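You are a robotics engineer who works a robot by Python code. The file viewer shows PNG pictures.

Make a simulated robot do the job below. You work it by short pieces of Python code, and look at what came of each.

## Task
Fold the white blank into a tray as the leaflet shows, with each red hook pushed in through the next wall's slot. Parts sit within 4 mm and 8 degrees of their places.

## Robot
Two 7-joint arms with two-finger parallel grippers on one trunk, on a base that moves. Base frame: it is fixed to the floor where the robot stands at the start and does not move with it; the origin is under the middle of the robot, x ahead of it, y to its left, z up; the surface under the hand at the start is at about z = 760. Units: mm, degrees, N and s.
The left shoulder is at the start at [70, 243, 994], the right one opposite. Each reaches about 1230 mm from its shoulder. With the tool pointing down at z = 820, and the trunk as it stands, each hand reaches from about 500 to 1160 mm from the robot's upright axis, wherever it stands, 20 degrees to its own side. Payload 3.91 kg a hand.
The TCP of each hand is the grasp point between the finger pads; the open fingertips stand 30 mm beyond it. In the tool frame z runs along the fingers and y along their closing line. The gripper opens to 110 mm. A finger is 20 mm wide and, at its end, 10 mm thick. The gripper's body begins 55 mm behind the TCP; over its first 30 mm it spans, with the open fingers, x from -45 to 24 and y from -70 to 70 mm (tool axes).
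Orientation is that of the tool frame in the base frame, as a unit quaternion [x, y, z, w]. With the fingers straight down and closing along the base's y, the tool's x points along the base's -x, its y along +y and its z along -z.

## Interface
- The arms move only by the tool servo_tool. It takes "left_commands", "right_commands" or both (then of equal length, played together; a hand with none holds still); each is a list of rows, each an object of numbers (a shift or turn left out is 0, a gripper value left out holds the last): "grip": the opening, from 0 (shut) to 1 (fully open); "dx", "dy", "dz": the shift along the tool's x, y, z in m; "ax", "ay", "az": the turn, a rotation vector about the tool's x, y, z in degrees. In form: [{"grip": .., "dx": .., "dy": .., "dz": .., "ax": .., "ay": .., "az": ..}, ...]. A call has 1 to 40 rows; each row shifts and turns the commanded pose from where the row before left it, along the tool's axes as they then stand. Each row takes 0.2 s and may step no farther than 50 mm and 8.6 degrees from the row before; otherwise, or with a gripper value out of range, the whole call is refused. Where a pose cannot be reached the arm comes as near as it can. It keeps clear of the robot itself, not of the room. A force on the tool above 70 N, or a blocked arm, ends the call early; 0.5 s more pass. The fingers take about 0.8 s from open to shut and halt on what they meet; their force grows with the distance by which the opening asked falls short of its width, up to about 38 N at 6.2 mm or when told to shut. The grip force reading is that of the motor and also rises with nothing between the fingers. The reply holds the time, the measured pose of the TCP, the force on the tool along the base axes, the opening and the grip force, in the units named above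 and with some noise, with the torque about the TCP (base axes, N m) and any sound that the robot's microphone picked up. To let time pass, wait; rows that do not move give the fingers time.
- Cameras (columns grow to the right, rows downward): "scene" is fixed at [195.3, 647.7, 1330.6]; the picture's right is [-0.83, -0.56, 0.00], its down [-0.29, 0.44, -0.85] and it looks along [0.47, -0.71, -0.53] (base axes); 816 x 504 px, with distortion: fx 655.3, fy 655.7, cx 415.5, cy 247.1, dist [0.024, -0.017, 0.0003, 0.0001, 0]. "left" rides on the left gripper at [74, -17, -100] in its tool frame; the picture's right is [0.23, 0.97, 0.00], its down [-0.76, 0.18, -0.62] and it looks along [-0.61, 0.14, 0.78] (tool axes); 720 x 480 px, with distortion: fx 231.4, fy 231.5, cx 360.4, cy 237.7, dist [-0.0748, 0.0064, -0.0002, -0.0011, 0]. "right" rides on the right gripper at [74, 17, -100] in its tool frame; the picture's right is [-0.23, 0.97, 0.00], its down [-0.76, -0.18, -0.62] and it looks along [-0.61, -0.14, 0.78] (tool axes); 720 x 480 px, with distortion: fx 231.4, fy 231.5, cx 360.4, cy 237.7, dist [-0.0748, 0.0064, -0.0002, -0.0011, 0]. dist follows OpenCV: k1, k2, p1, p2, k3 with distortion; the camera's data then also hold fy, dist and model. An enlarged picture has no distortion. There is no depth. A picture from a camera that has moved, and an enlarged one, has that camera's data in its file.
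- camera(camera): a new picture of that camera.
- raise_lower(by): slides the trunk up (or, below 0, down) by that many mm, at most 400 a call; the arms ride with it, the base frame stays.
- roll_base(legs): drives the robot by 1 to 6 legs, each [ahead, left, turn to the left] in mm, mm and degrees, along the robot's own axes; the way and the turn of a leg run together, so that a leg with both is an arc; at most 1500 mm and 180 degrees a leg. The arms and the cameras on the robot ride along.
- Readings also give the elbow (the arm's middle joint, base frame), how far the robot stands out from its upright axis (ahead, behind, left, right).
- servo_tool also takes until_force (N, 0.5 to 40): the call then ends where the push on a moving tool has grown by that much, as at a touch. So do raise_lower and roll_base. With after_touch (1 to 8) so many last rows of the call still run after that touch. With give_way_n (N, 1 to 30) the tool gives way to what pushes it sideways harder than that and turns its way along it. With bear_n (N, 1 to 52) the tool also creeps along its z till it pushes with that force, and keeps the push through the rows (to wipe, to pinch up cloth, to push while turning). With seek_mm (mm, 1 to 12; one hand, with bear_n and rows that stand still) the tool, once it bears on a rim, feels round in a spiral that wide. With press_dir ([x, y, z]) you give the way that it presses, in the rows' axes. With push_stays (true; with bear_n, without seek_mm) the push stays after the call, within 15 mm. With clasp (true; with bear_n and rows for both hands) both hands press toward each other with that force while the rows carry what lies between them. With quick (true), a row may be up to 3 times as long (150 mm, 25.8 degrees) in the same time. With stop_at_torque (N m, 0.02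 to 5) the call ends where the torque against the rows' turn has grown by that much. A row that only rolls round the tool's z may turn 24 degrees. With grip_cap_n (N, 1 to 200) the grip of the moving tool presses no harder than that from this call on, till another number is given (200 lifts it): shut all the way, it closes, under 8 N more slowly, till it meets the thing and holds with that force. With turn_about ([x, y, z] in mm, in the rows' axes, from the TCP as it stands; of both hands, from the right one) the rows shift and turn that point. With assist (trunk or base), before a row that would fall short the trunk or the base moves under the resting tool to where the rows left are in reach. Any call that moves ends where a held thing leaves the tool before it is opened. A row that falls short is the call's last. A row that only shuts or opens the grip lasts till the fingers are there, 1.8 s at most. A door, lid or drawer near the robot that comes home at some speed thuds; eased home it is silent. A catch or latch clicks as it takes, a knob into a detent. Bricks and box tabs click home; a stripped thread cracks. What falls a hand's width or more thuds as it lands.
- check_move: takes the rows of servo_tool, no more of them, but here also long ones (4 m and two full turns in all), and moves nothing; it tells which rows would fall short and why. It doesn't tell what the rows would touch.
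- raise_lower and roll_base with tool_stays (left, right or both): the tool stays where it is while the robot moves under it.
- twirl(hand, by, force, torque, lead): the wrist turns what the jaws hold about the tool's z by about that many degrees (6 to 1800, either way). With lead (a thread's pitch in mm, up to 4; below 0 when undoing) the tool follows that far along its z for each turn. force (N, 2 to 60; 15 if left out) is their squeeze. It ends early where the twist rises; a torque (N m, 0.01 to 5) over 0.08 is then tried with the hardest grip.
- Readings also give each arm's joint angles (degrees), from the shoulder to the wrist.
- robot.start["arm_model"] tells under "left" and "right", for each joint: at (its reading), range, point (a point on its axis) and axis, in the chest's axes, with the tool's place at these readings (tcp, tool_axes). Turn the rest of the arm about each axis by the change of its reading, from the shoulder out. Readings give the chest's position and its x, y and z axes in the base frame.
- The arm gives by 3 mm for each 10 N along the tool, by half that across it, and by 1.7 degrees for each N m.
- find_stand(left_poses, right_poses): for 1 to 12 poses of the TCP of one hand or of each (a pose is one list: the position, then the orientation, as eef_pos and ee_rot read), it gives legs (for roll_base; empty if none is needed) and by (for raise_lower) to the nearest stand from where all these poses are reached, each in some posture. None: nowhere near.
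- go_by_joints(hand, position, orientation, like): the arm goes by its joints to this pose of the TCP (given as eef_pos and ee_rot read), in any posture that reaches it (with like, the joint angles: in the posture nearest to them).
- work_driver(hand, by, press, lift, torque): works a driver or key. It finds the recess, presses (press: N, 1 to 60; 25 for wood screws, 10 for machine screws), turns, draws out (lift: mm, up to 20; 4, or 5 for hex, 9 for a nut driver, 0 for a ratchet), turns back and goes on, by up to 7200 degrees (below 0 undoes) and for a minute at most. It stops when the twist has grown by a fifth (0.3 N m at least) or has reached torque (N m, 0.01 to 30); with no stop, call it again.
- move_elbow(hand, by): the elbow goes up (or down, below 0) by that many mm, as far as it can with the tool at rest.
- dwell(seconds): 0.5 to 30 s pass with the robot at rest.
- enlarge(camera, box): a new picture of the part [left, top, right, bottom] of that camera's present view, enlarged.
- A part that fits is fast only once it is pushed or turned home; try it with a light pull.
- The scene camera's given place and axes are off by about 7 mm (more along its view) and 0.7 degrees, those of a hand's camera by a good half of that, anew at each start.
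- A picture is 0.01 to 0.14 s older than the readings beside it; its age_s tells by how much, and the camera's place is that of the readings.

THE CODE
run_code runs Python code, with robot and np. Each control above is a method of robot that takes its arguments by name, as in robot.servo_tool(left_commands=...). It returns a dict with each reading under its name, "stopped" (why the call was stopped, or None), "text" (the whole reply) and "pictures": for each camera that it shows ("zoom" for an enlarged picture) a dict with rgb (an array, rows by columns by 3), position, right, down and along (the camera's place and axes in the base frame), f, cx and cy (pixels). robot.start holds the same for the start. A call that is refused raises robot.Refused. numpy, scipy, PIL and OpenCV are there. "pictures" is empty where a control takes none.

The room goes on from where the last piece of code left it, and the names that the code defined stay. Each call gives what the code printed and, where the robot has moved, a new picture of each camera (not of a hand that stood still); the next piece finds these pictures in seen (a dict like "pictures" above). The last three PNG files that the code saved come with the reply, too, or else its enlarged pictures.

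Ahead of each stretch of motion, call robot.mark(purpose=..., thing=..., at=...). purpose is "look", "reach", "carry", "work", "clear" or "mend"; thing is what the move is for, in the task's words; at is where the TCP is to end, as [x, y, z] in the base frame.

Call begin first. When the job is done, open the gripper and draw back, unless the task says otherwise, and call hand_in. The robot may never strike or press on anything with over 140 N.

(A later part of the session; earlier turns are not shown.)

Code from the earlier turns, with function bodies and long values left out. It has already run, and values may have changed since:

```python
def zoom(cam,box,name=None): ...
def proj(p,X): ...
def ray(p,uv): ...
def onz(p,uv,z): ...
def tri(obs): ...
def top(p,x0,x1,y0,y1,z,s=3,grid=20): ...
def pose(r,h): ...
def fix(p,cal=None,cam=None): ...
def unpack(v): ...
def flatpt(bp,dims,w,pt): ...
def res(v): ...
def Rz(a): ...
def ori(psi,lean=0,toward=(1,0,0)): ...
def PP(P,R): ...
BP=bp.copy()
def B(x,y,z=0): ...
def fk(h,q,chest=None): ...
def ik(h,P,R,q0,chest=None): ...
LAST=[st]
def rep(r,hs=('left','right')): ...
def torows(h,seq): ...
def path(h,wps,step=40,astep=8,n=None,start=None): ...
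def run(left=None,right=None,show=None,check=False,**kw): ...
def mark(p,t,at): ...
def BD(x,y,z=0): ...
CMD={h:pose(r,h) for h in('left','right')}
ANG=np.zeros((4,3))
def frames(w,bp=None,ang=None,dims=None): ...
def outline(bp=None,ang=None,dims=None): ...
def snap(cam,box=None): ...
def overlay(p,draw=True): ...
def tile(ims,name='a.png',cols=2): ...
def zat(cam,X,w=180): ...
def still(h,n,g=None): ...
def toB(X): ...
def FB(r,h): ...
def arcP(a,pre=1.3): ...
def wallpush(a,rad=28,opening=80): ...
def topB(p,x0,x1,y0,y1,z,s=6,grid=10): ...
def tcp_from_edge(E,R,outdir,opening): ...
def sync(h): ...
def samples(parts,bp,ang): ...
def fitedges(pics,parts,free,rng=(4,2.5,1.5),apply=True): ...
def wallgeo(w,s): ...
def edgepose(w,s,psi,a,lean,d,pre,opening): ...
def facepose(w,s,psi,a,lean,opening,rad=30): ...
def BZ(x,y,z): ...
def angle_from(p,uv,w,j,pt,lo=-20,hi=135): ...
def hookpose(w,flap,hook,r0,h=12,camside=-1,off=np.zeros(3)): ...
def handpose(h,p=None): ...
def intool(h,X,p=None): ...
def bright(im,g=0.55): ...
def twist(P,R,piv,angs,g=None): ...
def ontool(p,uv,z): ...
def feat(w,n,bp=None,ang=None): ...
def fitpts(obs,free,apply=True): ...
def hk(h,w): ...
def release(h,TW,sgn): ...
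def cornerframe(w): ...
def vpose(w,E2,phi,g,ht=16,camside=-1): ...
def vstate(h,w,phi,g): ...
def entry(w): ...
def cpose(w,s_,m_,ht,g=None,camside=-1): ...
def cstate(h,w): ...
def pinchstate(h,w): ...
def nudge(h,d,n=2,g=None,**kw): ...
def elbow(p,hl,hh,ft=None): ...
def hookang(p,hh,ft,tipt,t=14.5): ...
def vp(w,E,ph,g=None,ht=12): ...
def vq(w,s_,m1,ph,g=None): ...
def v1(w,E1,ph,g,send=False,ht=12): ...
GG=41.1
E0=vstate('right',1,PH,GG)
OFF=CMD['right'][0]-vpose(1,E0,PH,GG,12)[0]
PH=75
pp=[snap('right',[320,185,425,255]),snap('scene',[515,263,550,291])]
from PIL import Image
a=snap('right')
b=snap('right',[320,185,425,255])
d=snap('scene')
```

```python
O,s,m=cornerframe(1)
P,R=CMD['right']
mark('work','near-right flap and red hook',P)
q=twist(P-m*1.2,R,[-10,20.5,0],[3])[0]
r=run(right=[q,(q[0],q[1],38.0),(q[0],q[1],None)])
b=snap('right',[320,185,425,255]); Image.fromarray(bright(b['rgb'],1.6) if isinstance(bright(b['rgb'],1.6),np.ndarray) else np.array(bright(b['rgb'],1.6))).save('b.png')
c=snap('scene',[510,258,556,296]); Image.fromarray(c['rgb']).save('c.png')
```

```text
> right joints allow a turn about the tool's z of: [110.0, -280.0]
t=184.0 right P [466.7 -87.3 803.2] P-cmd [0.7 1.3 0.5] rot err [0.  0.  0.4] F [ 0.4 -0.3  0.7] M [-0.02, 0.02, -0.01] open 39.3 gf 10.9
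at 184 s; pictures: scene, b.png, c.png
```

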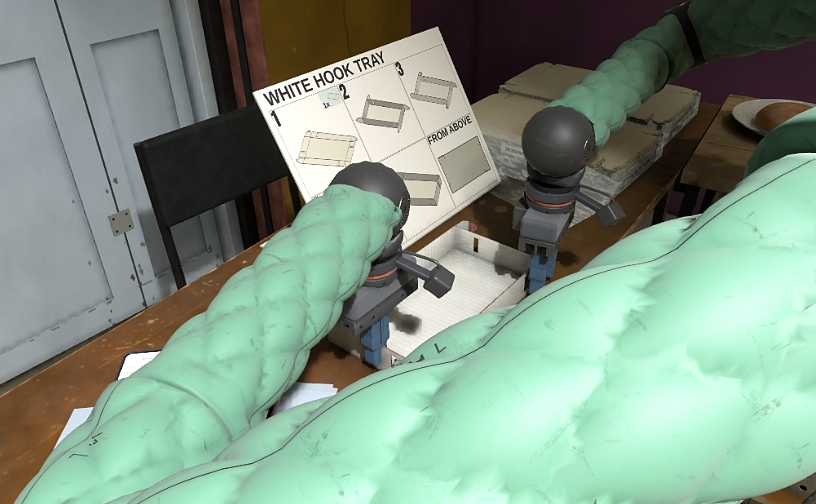

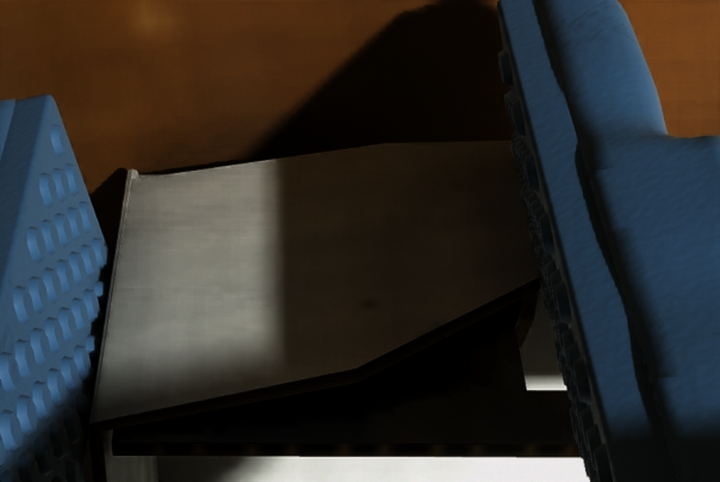

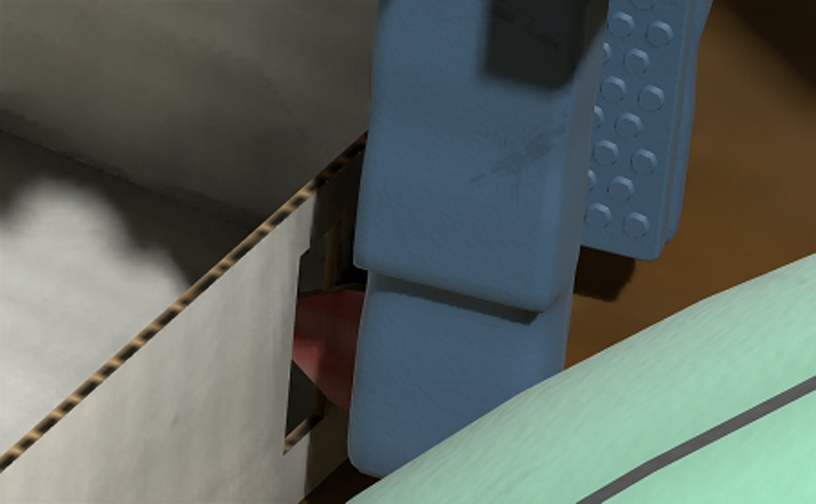

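```python
P,R=CMD['right']
r=run(right=twist(P,R,[-5.0,-19,0],[2.5,5,7]))
print([l for l in r['text'].split('\n') if 'sound' in l.lower() or 'click' in l.lower()])
b=snap('right',[320,185,425,255]); Image.fromarray(np.array(bright(b['rgb'],.6))).save('b.png')
c=snap('scene',[510,258,556,296]); Image.fromarray(c['rgb']).save('c.png')
```

```text
> right joints allow a turn about the tool's z of: [100.0, -280.0]
t=185.0 right P [467.7 -87.2 802.5] P-cmd [-0.5  0.6 -0.2] rot err [ 0.  -0.1  0.1] F [ 2.   1.8 -0.6] M [0.07, -0.04, -0.04] open 39.3 gf 8.8
[]
at 185 s; pictures: scene, right, b.png, c.png
```

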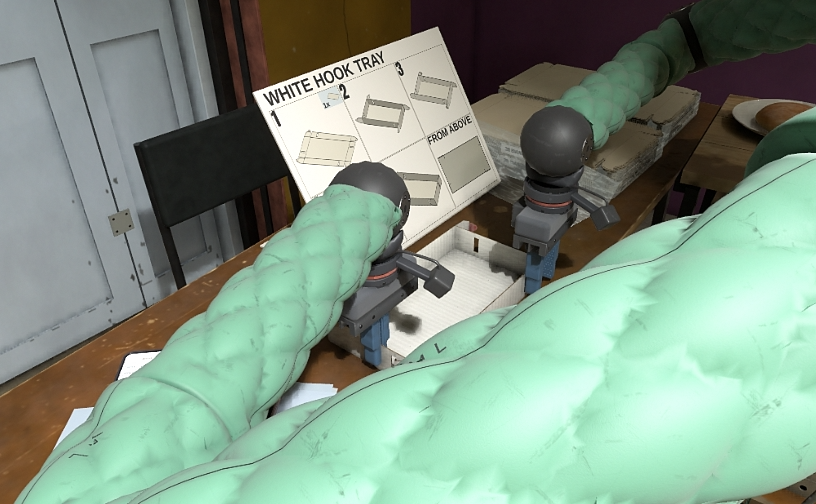

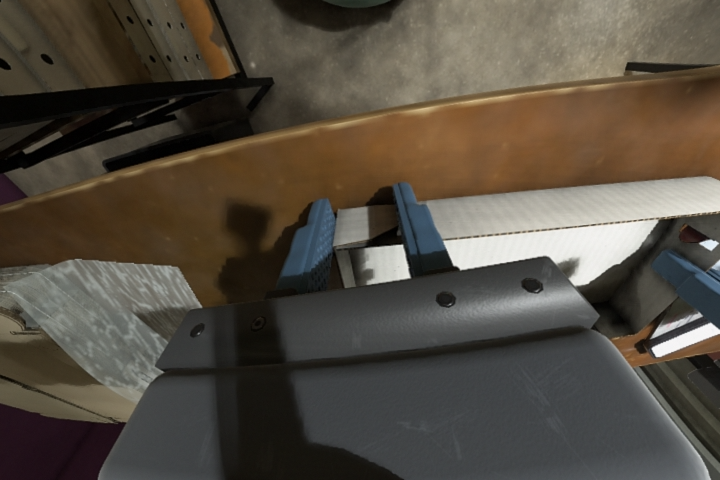

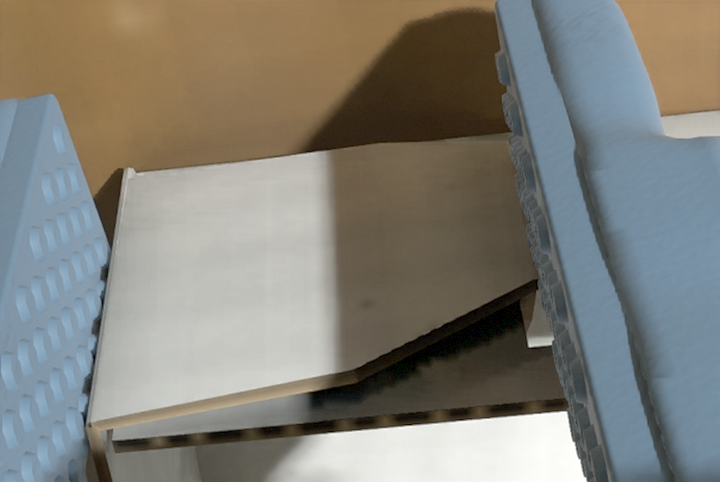

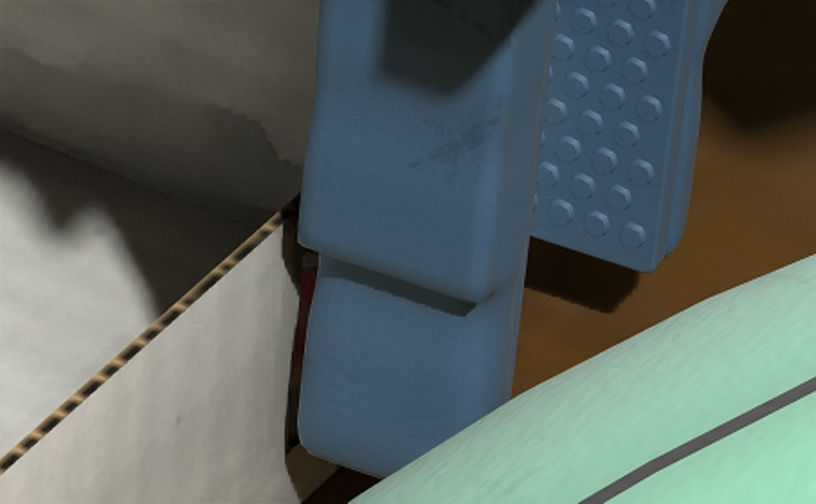

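```python
fitpts([(b,1,dict(ft=(91,427),fr=(128,175),sh=(357,378),sl=(383,144),corner=(113,444),so_n=(526,346)))],['x','y','z','yaw',(1,0),(1,1)])
pinchstate('right',1)
im=overlay(b); Image.fromarray(np.array(bright(im,.6))).save('b.png')
a=snap('right',[330,150,700,300]); Image.fromarray(np.array(bright(overlay(a),.8))).save('a.png')
for uv in [(113,444),(565,405)]: print(ontool(b,uv,30+12.3-41.6))
print(ontool(b,(91,427),.7),ontool(b,(357,378),30+12.3-39.7),ontool(b,(535,285),30+12.3-30.5))
l=snap('left'); Image.fromarray(l['rgb']).save('c.png')
```

```text
rms 25.93 BP [512.5  47.1 835.4  -8.3] ANG [[90.0, 0.0, 64.0], [-85.0, 191.0, 61.0], [90.0, 89.0, 54.0], [90.0, 88.0, 49.0]]
flap hinge [54.6  6.  -9.3] elbow [ 16.6   7.2 -10.6] half opening 19.65
[ -8.3 -17.9   0.7]
[-12.6  19.3   0.7]
[ -6.1 -19.1   0.7] [-7.5  3.1  2.6] [-8.2 18.9 11.8]
at 185 s; pictures: b.png, a.png, c.png
```

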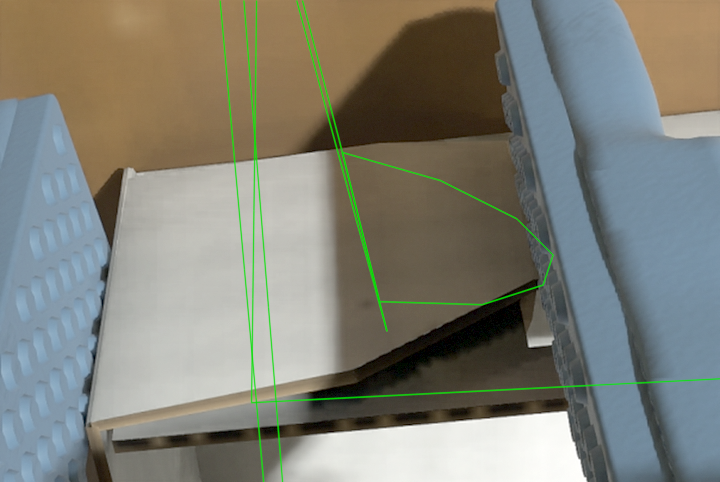

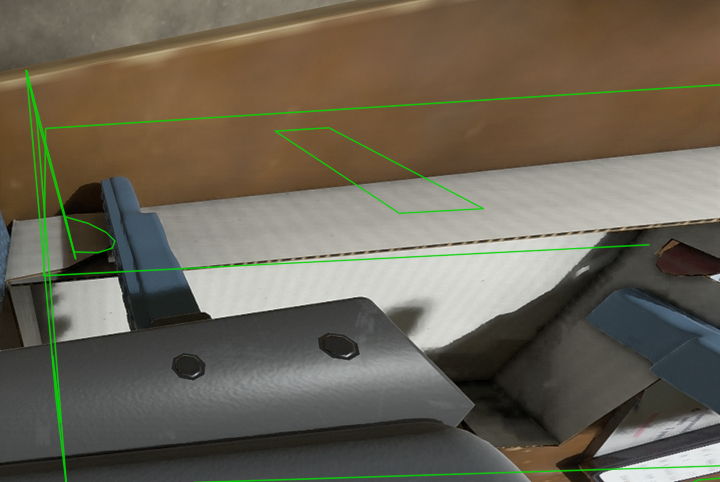

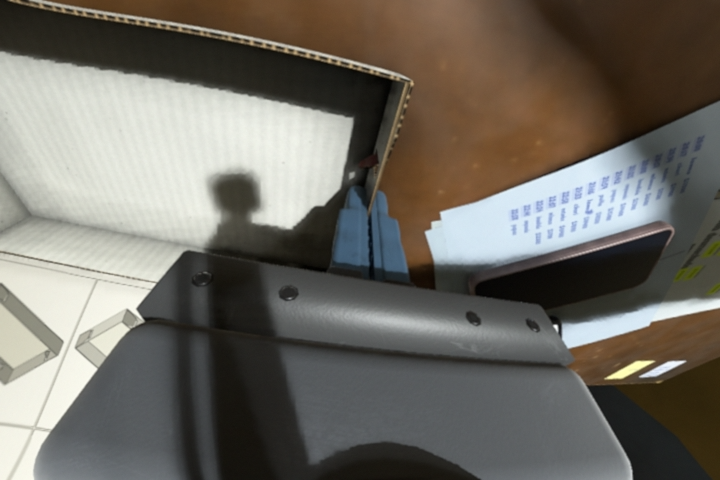

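```python
BP[:]=[564.1,28.3,760.2,-4.0]; ANG[1]=[90,86,88]
fitpts([(b,1,dict(ft=(91,427),fr=(128,175),sh=(357,378),sl=(383,144))),(b,2,dict(corner=(113,444),so_n=(526,346)))],['x','y','z','yaw',(1,0),(1,1)])
P,R=CMD['right']
r=run(right=twist(P,R,[-6.0,-19,0],[1.6,3.2]))
b=snap('right',[320,185,425,255]); Image.fromarray(np.array(bright(b['rgb'],.6))).save('b.png')
c=snap('scene',[500,255,556,296]); Image.fromarray(c['rgb']).save('c.png')
```

```text
rms 0.38 BP [565.3  27.1 761.7  -4.8] ANG [[90.0, 0.0, 64.0], [90.0, 87.0, 88.0], [90.0, 89.0, 54.0], [90.0, 88.0, 49.0]]
  > right joints allow a turn about the tool's z of: [100.0, -290.0]
  > heard: click
t=185.7 right P [470.  -87.3 803.6] P-cmd [0.7 0.2 0.9] rot err [-0.  -0.3  0.5] F [0.4 2.2 0.5] M [0.19, 0.07, 0.22] open 39.3 gf 9.1
at 186 s; pictures: scene, b.png, c.png
```

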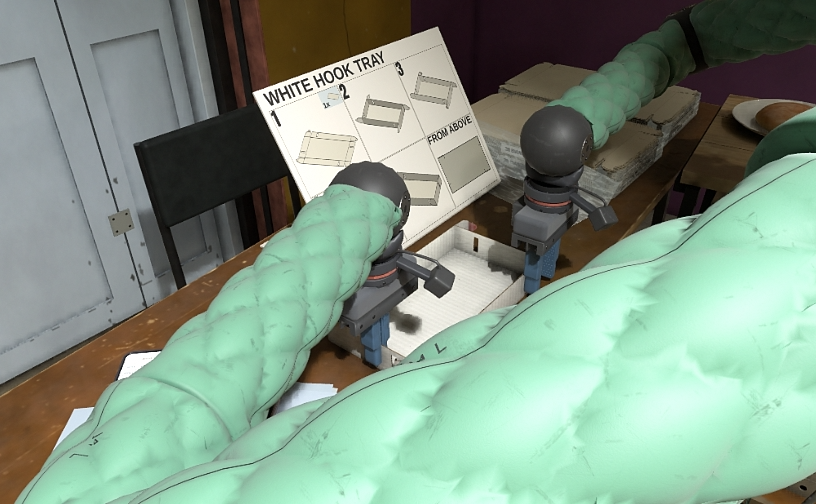

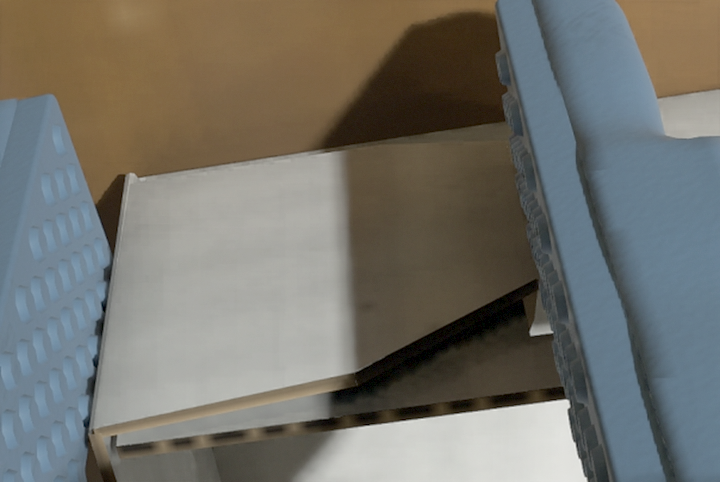

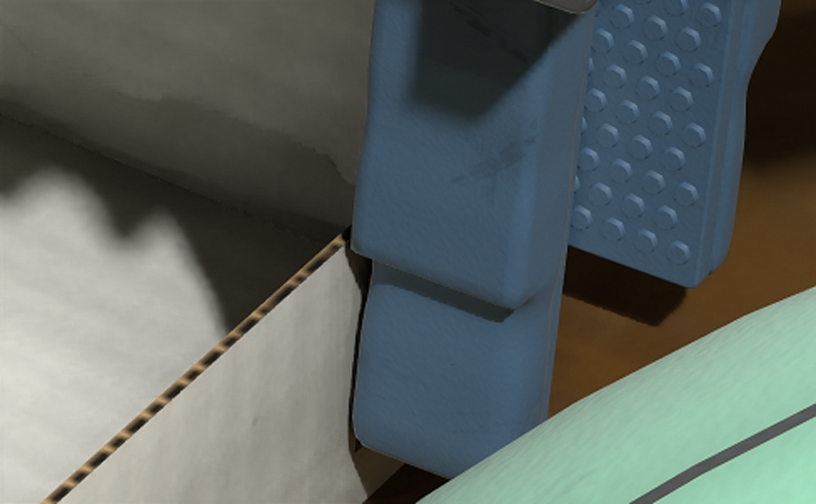

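```python
ANG[1]=[90,89.5,88]
c=snap('scene',[440,205,510,262]); Image.fromarray(np.array(bright(overlay(c),.8))).save('c.png')
def vr(al,r,ph,ht=12,g=None):
    q=vpose(0,(r*np.cos(np.radians(al)),r*np.sin(np.radians(al))),ph,GG,ht,camside=1); return q[0]+OFF,q[1],g
def ve(E1,ph,ht=12,g=None):
    E2=np.array(E1)+GG*np.array([np.cos(np.radians(ph)),np.sin(np.radians(ph))]); q=vpose(0,E2,ph,GG,ht,camside=1); return q[0]+OFF,q[1],g
GG=41.5
P,R=CMD['right']
print(ve((-12,-8),0)[0], vr(92,40,88)[0], BP)
sq=path('right',[(P+[-8,0,50],R),ve((-12,-8),0,62),ve((-12,-8),0),ve((-12,-4.7),60),vr(79,40,73),vr(95,40,91)])
print(len(sq)); run(right=sq,check=True)
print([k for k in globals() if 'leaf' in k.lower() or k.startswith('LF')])
print([ (j['range']) for j in robot.start['arm_model']['right']['joints']] if 'joints' in robot.start['arm_model']['right'] else robot.start['arm_model']['right'].keys())
print(LAST[0]['right_joint angles'])
```

```text
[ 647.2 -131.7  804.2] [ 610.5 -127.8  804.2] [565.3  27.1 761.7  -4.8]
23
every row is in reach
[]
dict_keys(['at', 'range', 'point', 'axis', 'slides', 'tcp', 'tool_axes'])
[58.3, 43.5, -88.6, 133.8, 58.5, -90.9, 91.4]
at 186 s; pictures: scene, c.png
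```

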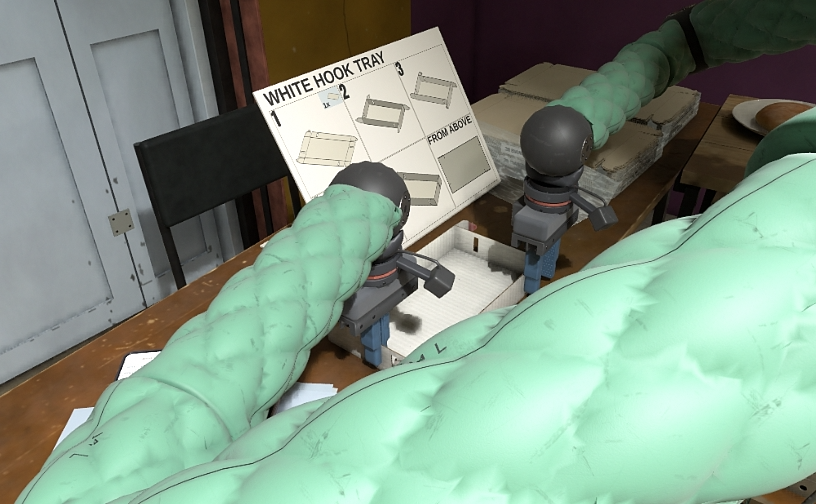

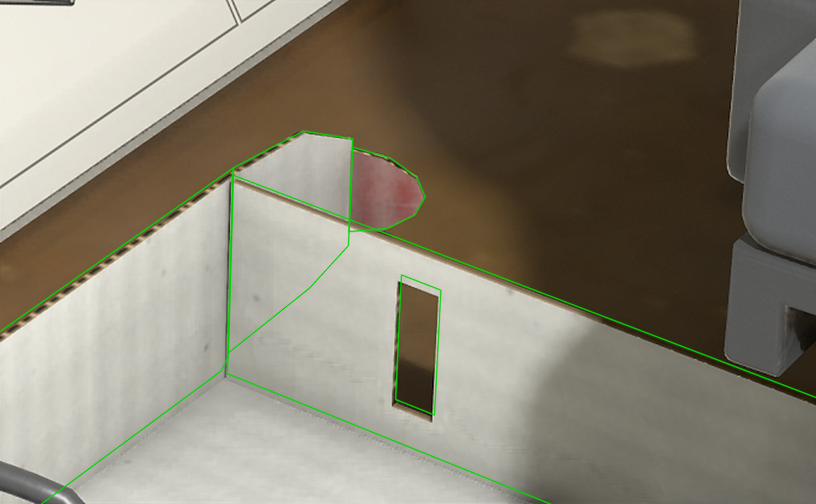

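```python
OFF=np.array([0.,0,-0.7])
P,R=CMD['right']
q1=ve((-12,-8),0,60); q2=ve((-12,-7),1)
mark('clear','near-right flap',P+[-8,0,48])
r=run(right=[(P,R,41.5)]+path('right',[(P+[-6,0,4],R),(P+[-8,0,48],R)],step=25))
c=snap('scene',[490,255,546,296]); Image.fromarray(c['rgb']).save('c.png')
b=snap('right',[300,190,440,285]); Image.fromarray(np.array(bright(b['rgb'],.7))).save('a.png')
mark('reach','far-right flap',q2[0])
r=run(right=path('right',[((P+q1[0])/2+[0,0,36],None),q1,q2],step=35))
b=snap('right',[310,170,450,265]); Image.fromarray(np.array(bright(overlay(b),.7))).save('b.png')
```

```text
> right joints allow a turn about the tool's z of: [90.0, -280.0]
t=187.0 right P [461.1 -87.2 850.4] P-cmd [-0.2  0.3 -0.3] rot err [ 0.1 -0.2 -0.1] F [ 0.5 -0.5 -0.4] M [0.02, -0.03, -0.01] open 41.9 gf 0.2
  > right joints allow a turn about the tool's z of: [100.0, -250.0]
t=189.1 right P [ 644.9 -130.5  803.3] P-cmd [-0.4  1.4  0.3] rot err [ 0.1 -0.2  0.5] F [-0.8 -1.4 -1. ] M [-0.01, 0.01, 0.02] open 41.9 gf 0.1
at 189 s; pictures: scene, right, c.png, a.png, b.png
```

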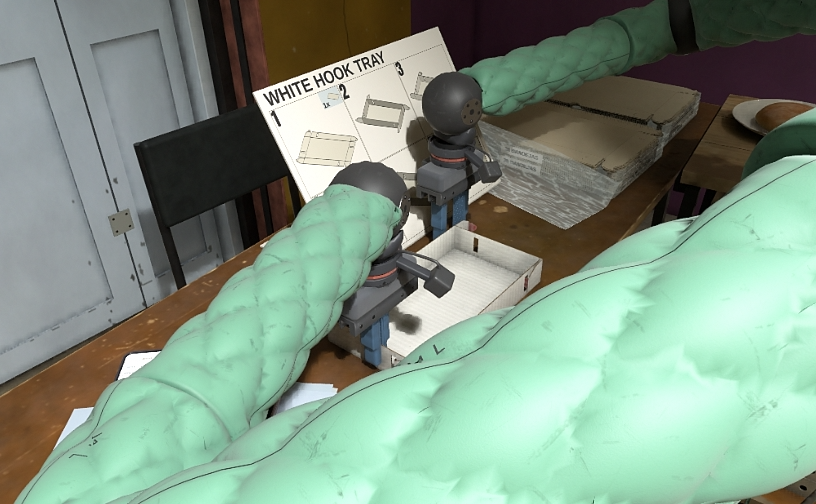

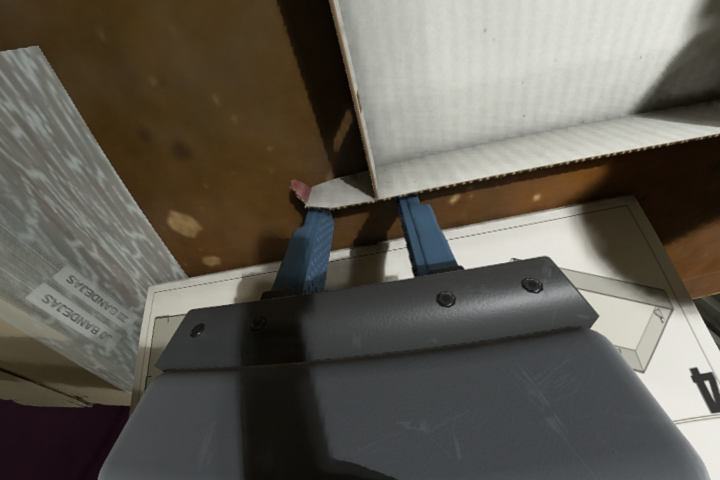

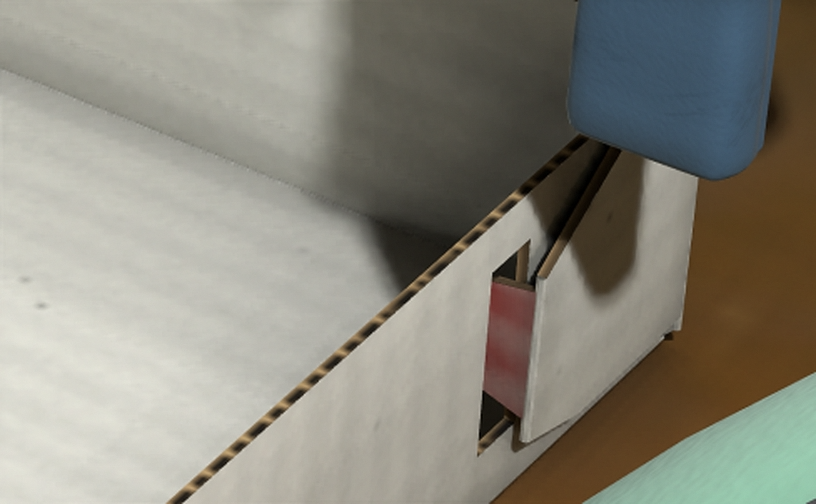

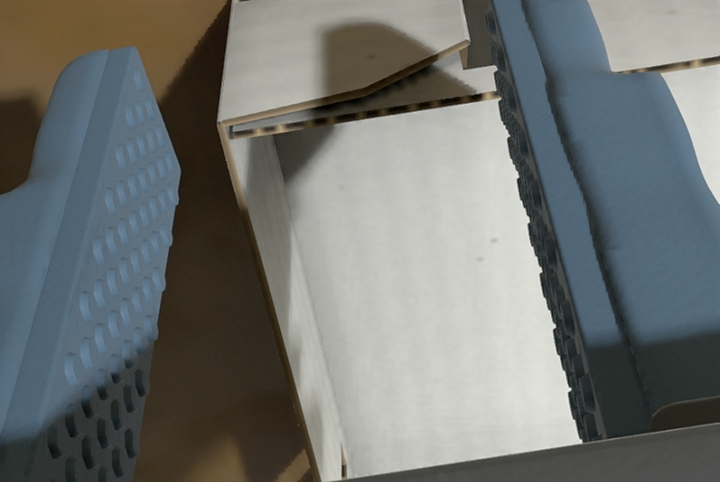

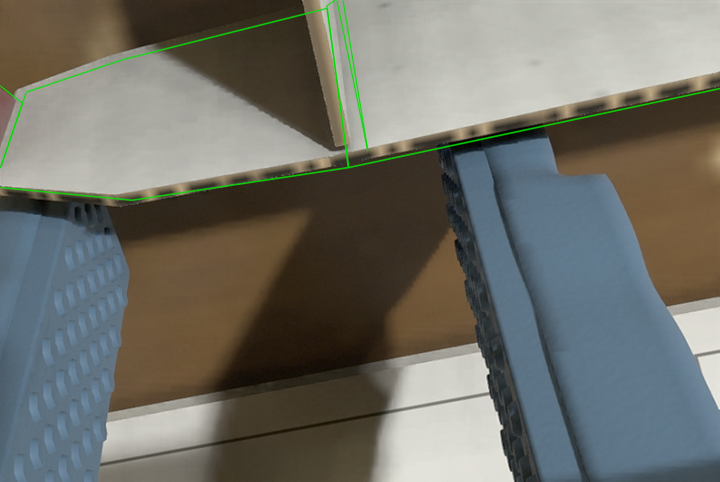

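```python
fitpts([(b,0,dict(ft=(333,163),sh=(118,199),hl=(16,95))),(b,1,dict(corner=(337,149)))],['x','y'])
GG=41.9
sq=[ve((-12,-5.5),ph) for ph in np.arange(8,57,7)]
mark('work','far-right flap',sq[-1][0])
r=run(right=sq)
vstate('right',0,50,GG)
b=snap('right',[305,170,425,250]); Image.fromarray(np.array(bright(b['rgb'],.7))).save('b.png')
c=snap('scene',[450,215,506,256]); Image.fromarray(c['rgb']).save('c.png')
```

```text
rms 0.47 BP [564.6  25.6 761.7  -4.8] ANG [[90.0, 0.0, 64.0], [90.0, 90.0, 88.0], [90.0, 89.0, 54.0], [90.0, 88.0, 49.0]]
  > right joints allow a turn about the tool's z of: [50.0, -300.0]
t=190.8 right P [ 624.  -132.9  805.1] P-cmd [ 0.1 -1.   2.1] rot err [0.  0.  0.1] F [0.5 0.1 0. ] M [-0.03, 0.0, 0.01] open 42.0 gf 0.1
E1 [-10.9  -5.5] E2 [16.1 26.6] tip h 14.0
at 191 s; pictures: scene, right, b.png, c.png
```

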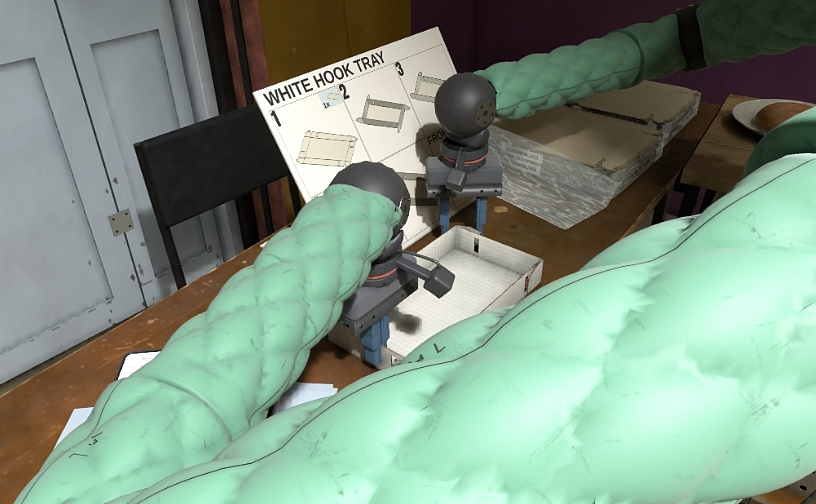

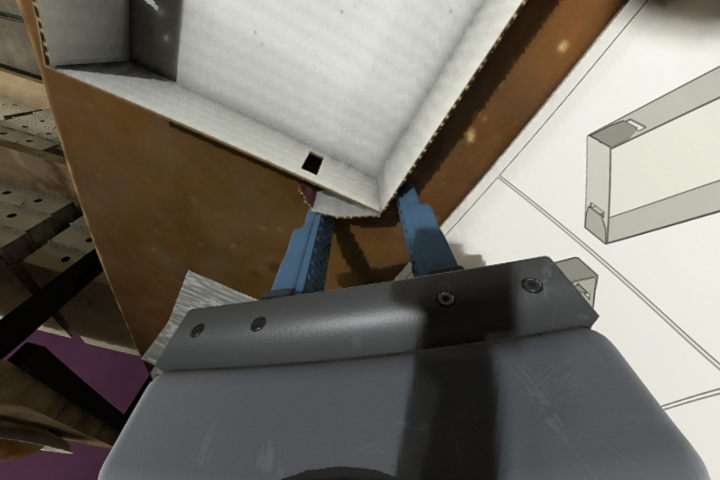

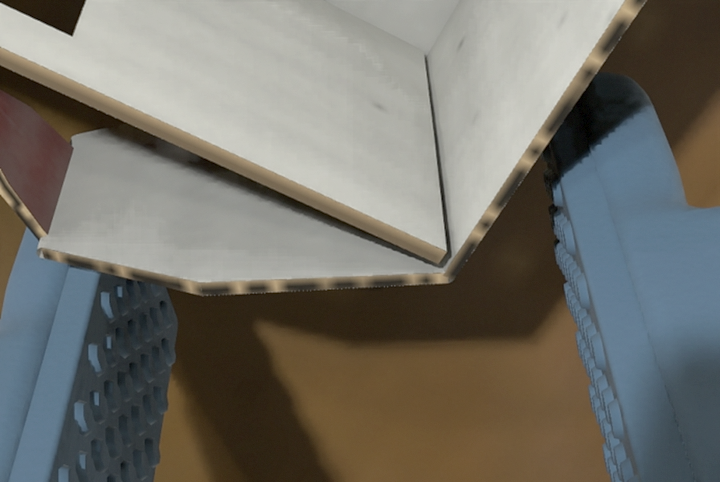

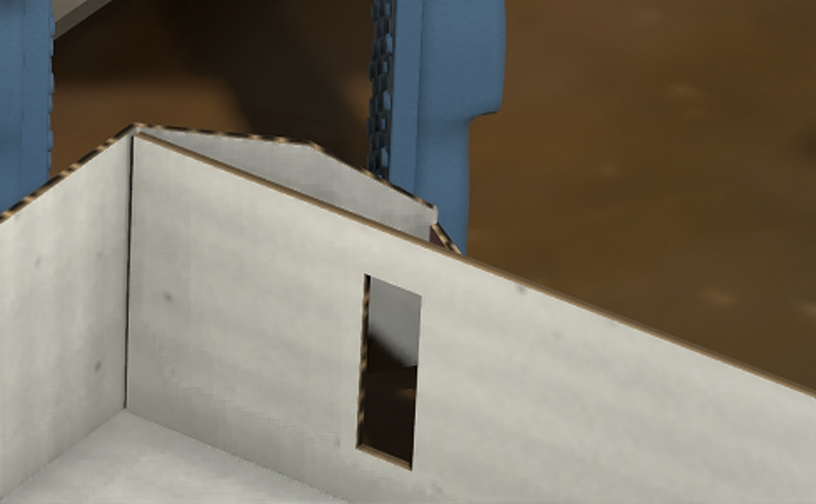

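```python
b=snap('right',[285,145,405,225]); Image.fromarray(np.array(bright(b['rgb'],.7))).save('b.png')
```

```text
at 191 s; pictures: b.png
```

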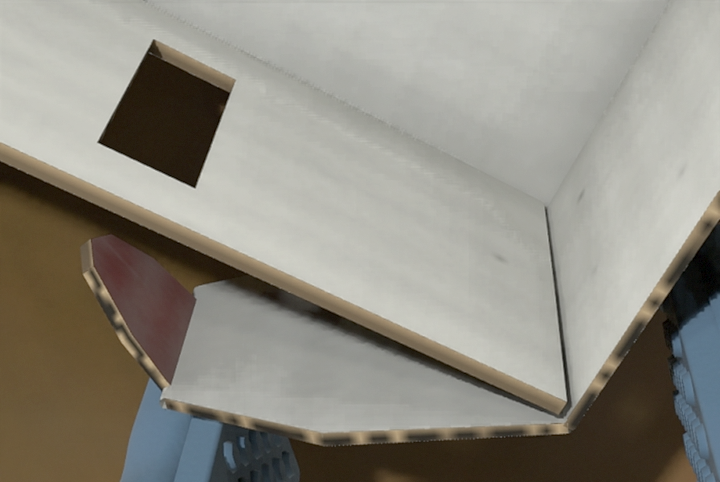

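```python
ANG[0,1]=60
fitpts([(b,0,dict(ft=(568,427),sh=(323,438),hh=(164,403),hl=(195,292),tipt=(88,270))),(b,1,dict(corner=(563,408),si_n=(233,86),si_f=(151,45),so_n=(192,193),so_f=(95,148)))],['x','y','z','yaw',(0,0),(1,0),(0,1),(0,2)],apply=False)
fitpts([(b,0,dict(ft=(568,427),sh=(323,438),hh=(164,403),hl=(195,292),tipt=(88,270))),(b,1,dict(corner=(563,408),si_n=(233,86),si_f=(151,45),so_n=(192,193),so_f=(95,148)))],['x','y','z',(0,1),(0,2)])
entry(0); vstate('right',0,50,GG); pinchstate('right',0)
Image.fromarray(np.array(bright(overlay(b),.7))).save('b.png')
print(handpose('right')[0]-CMD['right'][0])
```

```text
rms 0.3 BP [565.1  27.2 760.5  -5.2] ANG [[90.0, 56.0, 58.0], [90.0, 90.0, 88.0], [90.0, 89.0, 54.0], [90.0, 88.0, 49.0]]
rms 0.34 BP [563.9  26.7 760.5  -4.8] ANG [[90.0, 56.0, 58.0], [90.0, 90.0, 88.0], [90.0, 89.0, 54.0], [90.0, 88.0, 49.0]]
flap 77.25 tip meets wall at 46.7 height 19.5 slot 37.4..45.6
E1 [-9.8 -6.3] E2 [17.1 25.8] tip h 15.2
flap hinge [ 6.5  9.9 23.2] elbow [ 10.6 -27.9  25.3] half opening 21.0
[-0.1 -1.1  2.7]
at 191 s; pictures: b.png
```

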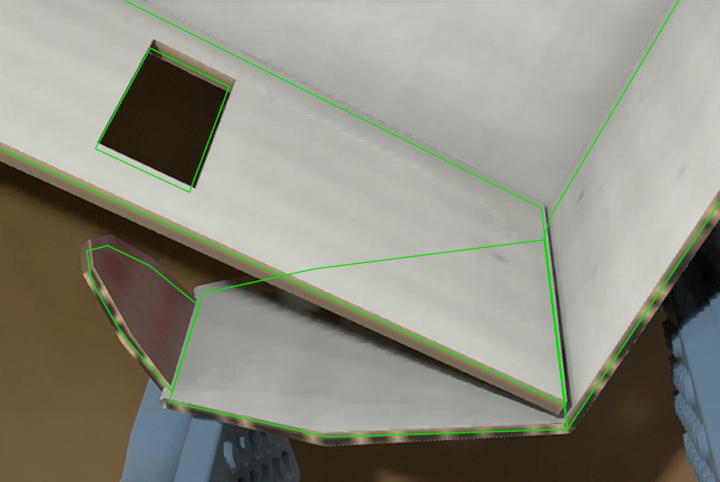

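```python
OFF=np.array([0.,0,-0.7])
sq=path('right',[vr(74,36.5,66)],astep=4.5)
mark('work','far-right flap and red hook',sq[-1][0])
r=run(right=sq)
vstate('right',0,66,GG)
b=snap('right',[300,155,420,235]); Image.fromarray(np.array(bright(b['rgb'],.7))).save('b.png')
c=snap('scene',[450,215,506,256]); Image.fromarray(c['rgb']).save('c.png')
```

```text
> right joints allow a turn about the tool's z of: [50.0, -320.0]
t=191.9 right P [ 615.6 -131.9  805.1] P-cmd [ 0.3 -0.3  3.3] rot err [ 0.  -0.2  0.3] F [ 0.1  0.6 -0.3] M [0.03, -0.02, 0.06] open 42.0 gf 0.1
E1 [-7.2 -2.4] E2 [ 9.8 35.8] tip h 14.0
at 192 s; pictures: scene, right, b.png, c.png
```

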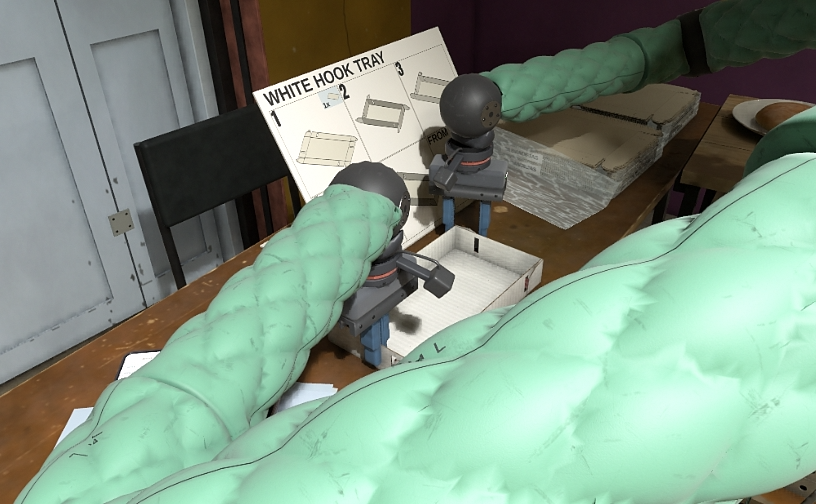

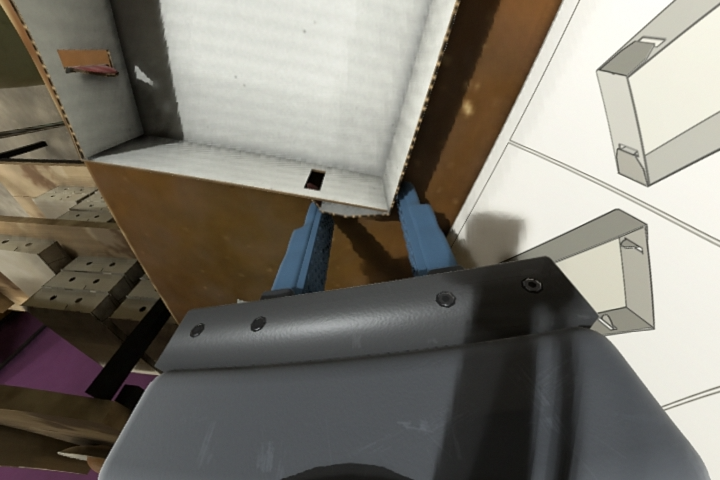

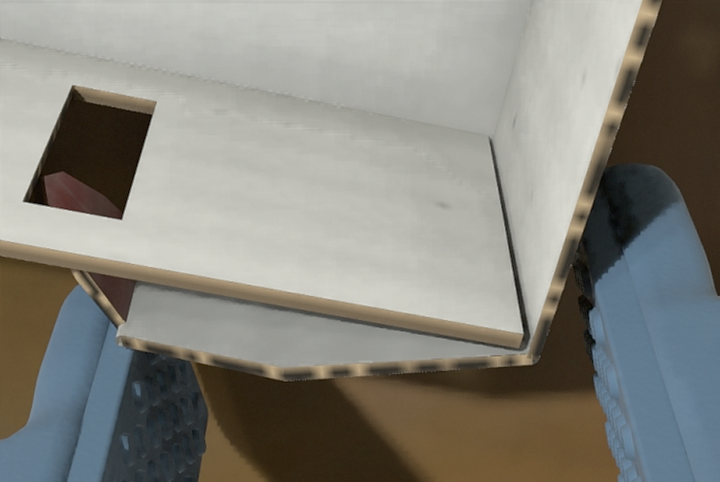

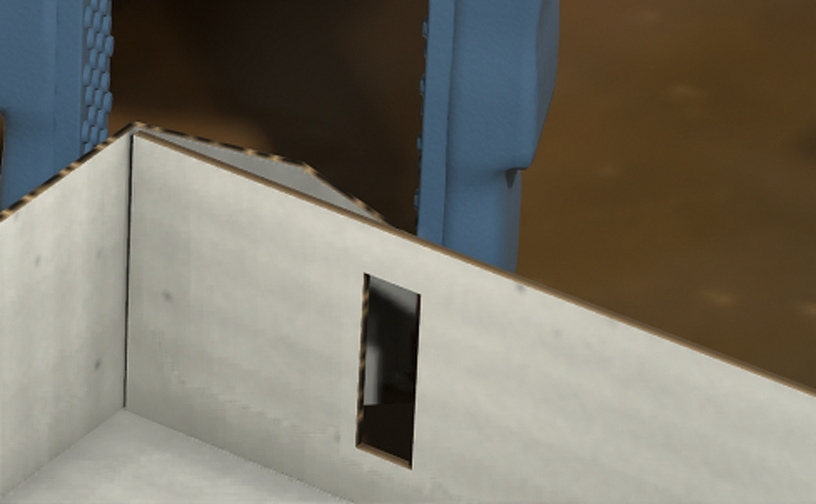

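```python
ANG[0,1]=73
fitpts([(b,0,dict(ft=(532,358),sh=(283,374),hh=(120,338))),(b,1,dict(corner=(522,342),si_n=(155,107),si_f=(72,93),so_n=(120,225),so_f=(21,208)))],['x','y','z',(0,1)])
vstate('right',0,66,GG); pinchstate('right',0)
print(ontool(b,(120,338),44-30.5),ontool(b,(532,358),44-41.6))
```

```text
rms 0.2 BP [562.1  28.5 759.9  -4.8] ANG [[90.0, 72.0, 58.0], [90.0, 90.0, 88.0], [90.0, 89.0, 54.0], [90.0, 88.0, 49.0]]
E1 [-5.6 -4.3] E2 [11.4 33.9] tip h 14.7
flap hinge [ 6.5 14.8 22.7] elbow [ 10.7 -23.   24.7] half opening 21.0
[ 11.1 -23.   13.5] [ 7.3 14.7  2.4]
at 192 s; pictures: none, as the robot has not moved
```

```python
def vE(E2,ph,g=None,ht=14):
    q=vpose(0,E2,ph,GG,ht,camside=1); return q[0]+OFF,q[1],g
OFF=CMD['right'][0]-vpose(0,(11.4,33.9),66,GG,14.7,camside=1)[0]; print(OFF)
r=run(right=[vE((10.6,36.5),68.5),vE((9.7,38.6),71)])
b=snap('right',[300,155,420,235]); Image.fromarray(np.array(bright(b['rgb'],.7))).save('b.png')
```

```text
[ 0.7 -0.3 -2.8]
  > right joints allow a turn about the tool's z of: [40.0, -330.0]
t=193.4 right P [ 610.5 -132.1  803.5] P-cmd [ 0.1 -0.5  2.4] rot err [ 0.1 -0.1  0.3] F [ 0.1  0.1 -0.8] M [0.03, -0.03, 0.02] open 48.0 gf 0.2
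at 193 s; pictures: scene, right, b.png
```

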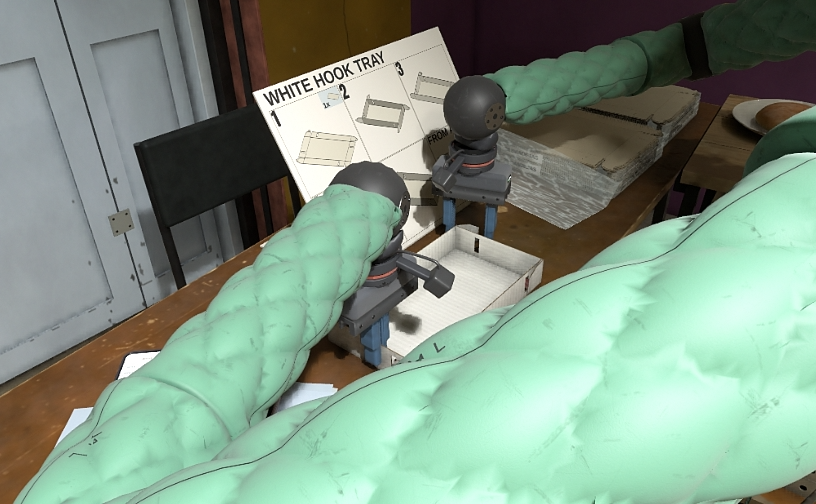

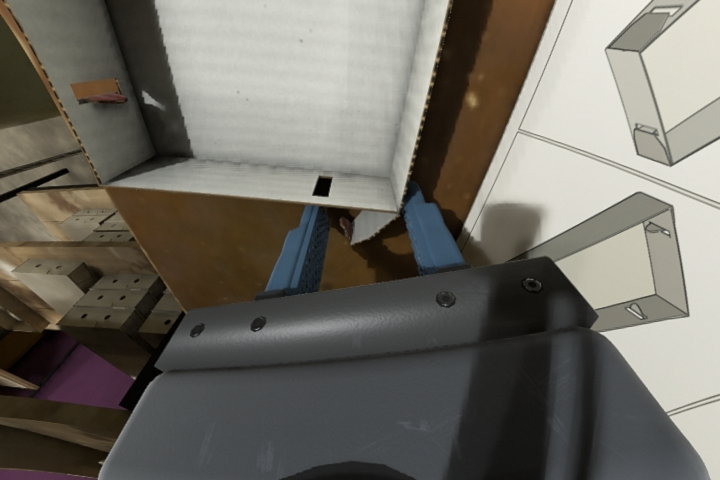

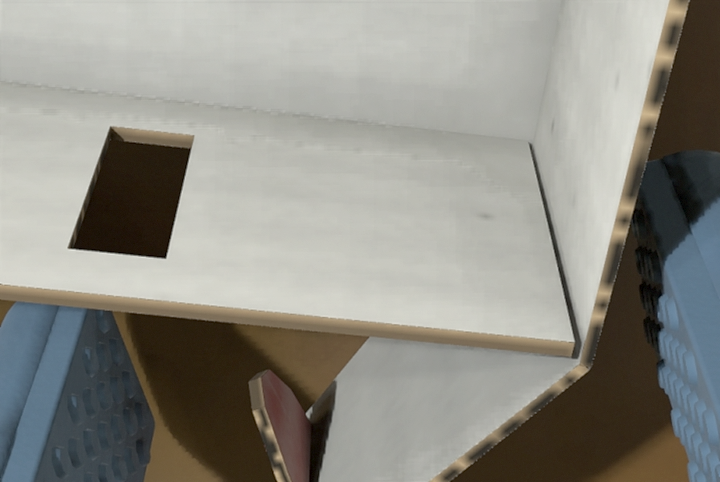

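```python
print(r['text'])
print(torows('right',[vE((10.6,36.5),68.5),vE((9.7,38.6),71)]))
print(robot.camera(camera='right')['text'])
```

```text
t: 193.4
left_eef_pos: [571.7, 167.8, 803.5]
left_ee_rot: [0.044, 0.999, -0.001, 0.004]
left_wrist_force: [-0.2, -0.3, 1.1]
left_moment: [0.02, 0.0, -0.06]
left_opening: 0.5
left_gripper_force: 38.4
left_joint angles: [58.8, 50.5, -82.5, 125.2, 63.5, -87.2, 69.0]
left_elbow: [390.1, 636.0, 1037.6]
right_eef_pos: [610.5, -132.1, 803.5]
right_ee_rot: [0.612, 0.791, 0.001, 0.0]
right_wrist_force: [0.1, 0.1, -0.8]
right_moment: [0.03, -0.03, 0.02]
right_opening: 48.0
right_gripper_force: 0.2
right_joint angles: [54.8, 44.5, -75.7, 119.7, 62.6, -91.8, 146.9]
right_elbow: [405.7, -593.7, 998.4]
right joints allow a turn about the tool's z of: [40.0, -330.0]
trunk travel left (down, up): [-671.0, 269.0]
robot x, y, heading: [-0.3, -0.5, 0.1]
stands out: [670.0, 270.0, 720.0, 683.0]
chest position: [10.1, 0.3, 1225.7]
chest axes: [[1.0, 0.0, -0.0084], [0.0, 1.0, -0.0003], [0.0084, 0.0003, 1.0]]
[{'dx': -0.0006113158929141524, 'dy': 0.0021088317855402407, 'dz': 0.0, 'ax': 0.0, 'ay': 0.0, 'az': -2.499999999999977}, {'dx': 0.000702720006182422, 'dy': -0.002080159420223663, 'dz': 0.0, 'ax': 0.0, 'ay': 0.0, 'az': 2.499999999999977}]
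taken
at 194 s; pictures: none, as the robot has not moved
```

```python
def vG(E1,ph,g,send=None,ht=14):
    E2=np.array(E1)+g*np.array([np.cos(np.radians(ph)),np.sin(np.radians(ph))]); q=vpose(0,E2,ph,g,ht,camside=1); return q[0]+OFF,q[1],send
P,R=CMD['right']
sq=[(P,R,64)]+[vG(E,ph,64) for E,ph in [((-7.7,-10),63),((-8,-9),55),((-8.5,-8),47),((-9,-8),39),((-11,-9),31)]]+[vG((-10,-7.5),30,41.5),vG((-10,-7.5),30,41.5,41)]
mark('mend','far-right flap',sq[-1][0])
r=run(right=sq)
b=snap('right',[300,155,435,245]); Image.fromarray(np.array(bright(b['rgb'],.7))).save('a.png')
if not r['stopped'] and r['right_opening']<42.5:
    GG=41.5
    sq=[vG((-10,-6),37,GG),vG((-9.5,-5.5),44,GG),vG((-8.5,-5),51,GG),vG((-7.5,-4.5),57,GG),vG((-6.5,-4),62,GG),vE((11.2,34.4),66)]
    mark('work','far-right flap and red hook',sq[-1][0])
    r=run(right=sq)
    b=snap('right',[300,155,420,235]); Image.fromarray(np.array(bright(b['rgb'],.7))).save('b.png')
```

```text
> right joints allow a turn about the tool's z of: [70.0, -280.0]
t=196.1 right P [ 631.3 -132.9  802.7] P-cmd [-0.3  1.1  1.6] rot err [0.  0.  0.4] F [-0.9 -0.5  0.3] M [0.0, 0.04, -0.01] open 40.7 gf 0.1
  > right joints allow a turn about the tool's z of: [50.0, -320.0]
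t=197.8 right P [ 613.4 -130.9  802.2] P-cmd [-1.2  0.6  1.1] rot err [-0.2 -0.3  0.2] F [ 0.5 -0.9 -1.1] M [0.0, 0.03, 0.01] open 41.1 gf 0.6
at 198 s; pictures: scene, right, a.png, b.png
```

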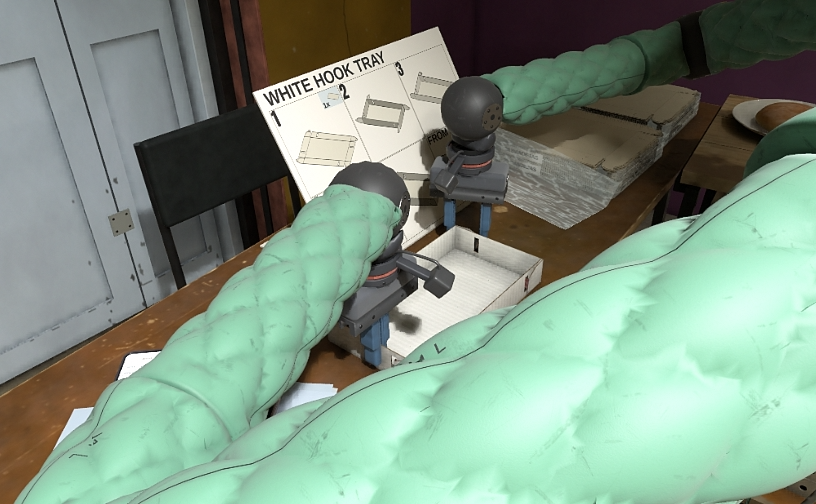

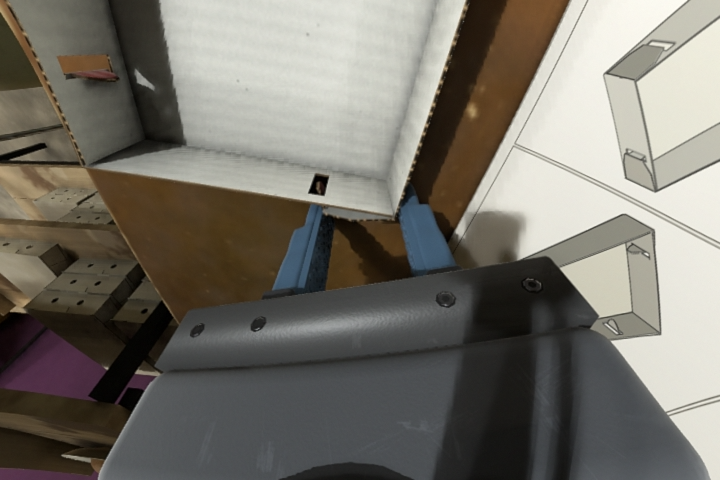

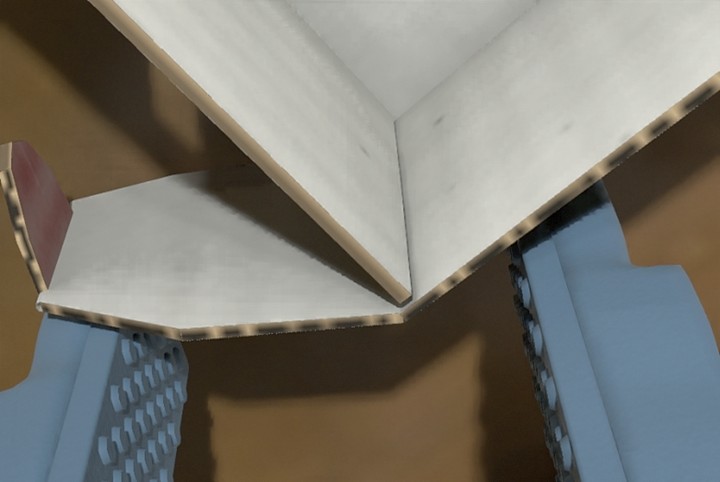

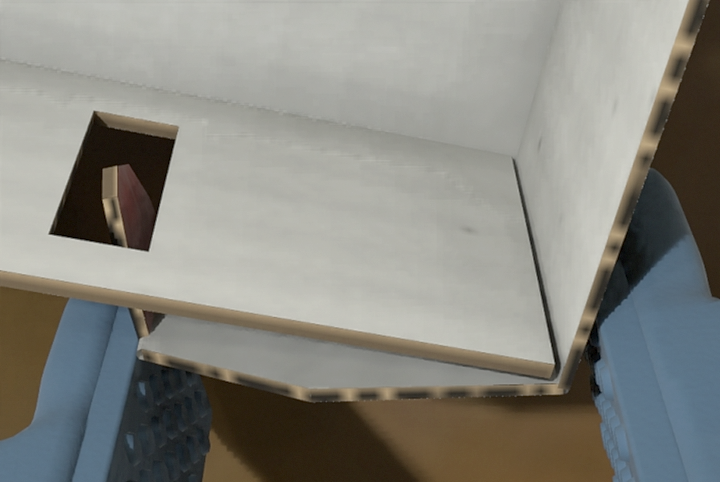

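```python
ANG[0]=[90,74,85]
fitpts([(b,0,dict(ft=(564,388),sh=(311,395),hh=(141,352),tipt=(110,199))),(b,1,dict(corner=(552,371),si_n=(177,131),si_f=(93,117),so_n=(146,257),so_f=(47,240)))],['x','y','z',(0,1),(0,2)])
vstate('right',0,66,41.1); pinchstate('right',0); entry(0)
print(ontool(b,(141,352),43-30.5),ontool(b,(564,388),43-41.6))
c=snap('scene',[450,215,506,256]); Image.fromarray(c['rgb']).save('c.png')
a=snap('right',[305,180,365,220]); Image.fromarray(np.array(bright(a['rgb'],.6))).save('a.png')
```

```text
rms 0.33 BP [563.3  27.7 759.5  -4.8] ANG [[90.0, 73.0, 81.0], [90.0, 90.0, 88.0], [90.0, 89.0, 54.0], [90.0, 88.0, 49.0]]
E1 [-6.8 -1.1] E2 [ 9.9 36.4] tip h 12.9
flap hinge [ 4.4 16.7 20.9] elbow [  9.  -21.   22.8] half opening 20.55
flap 73.25 tip meets wall at 42.3 height 19.5 slot 37.4..45.6
[  9.8 -21.3  12.5] [ 4.2 17.   1.4]
at 198 s; pictures: c.png, a.png
```

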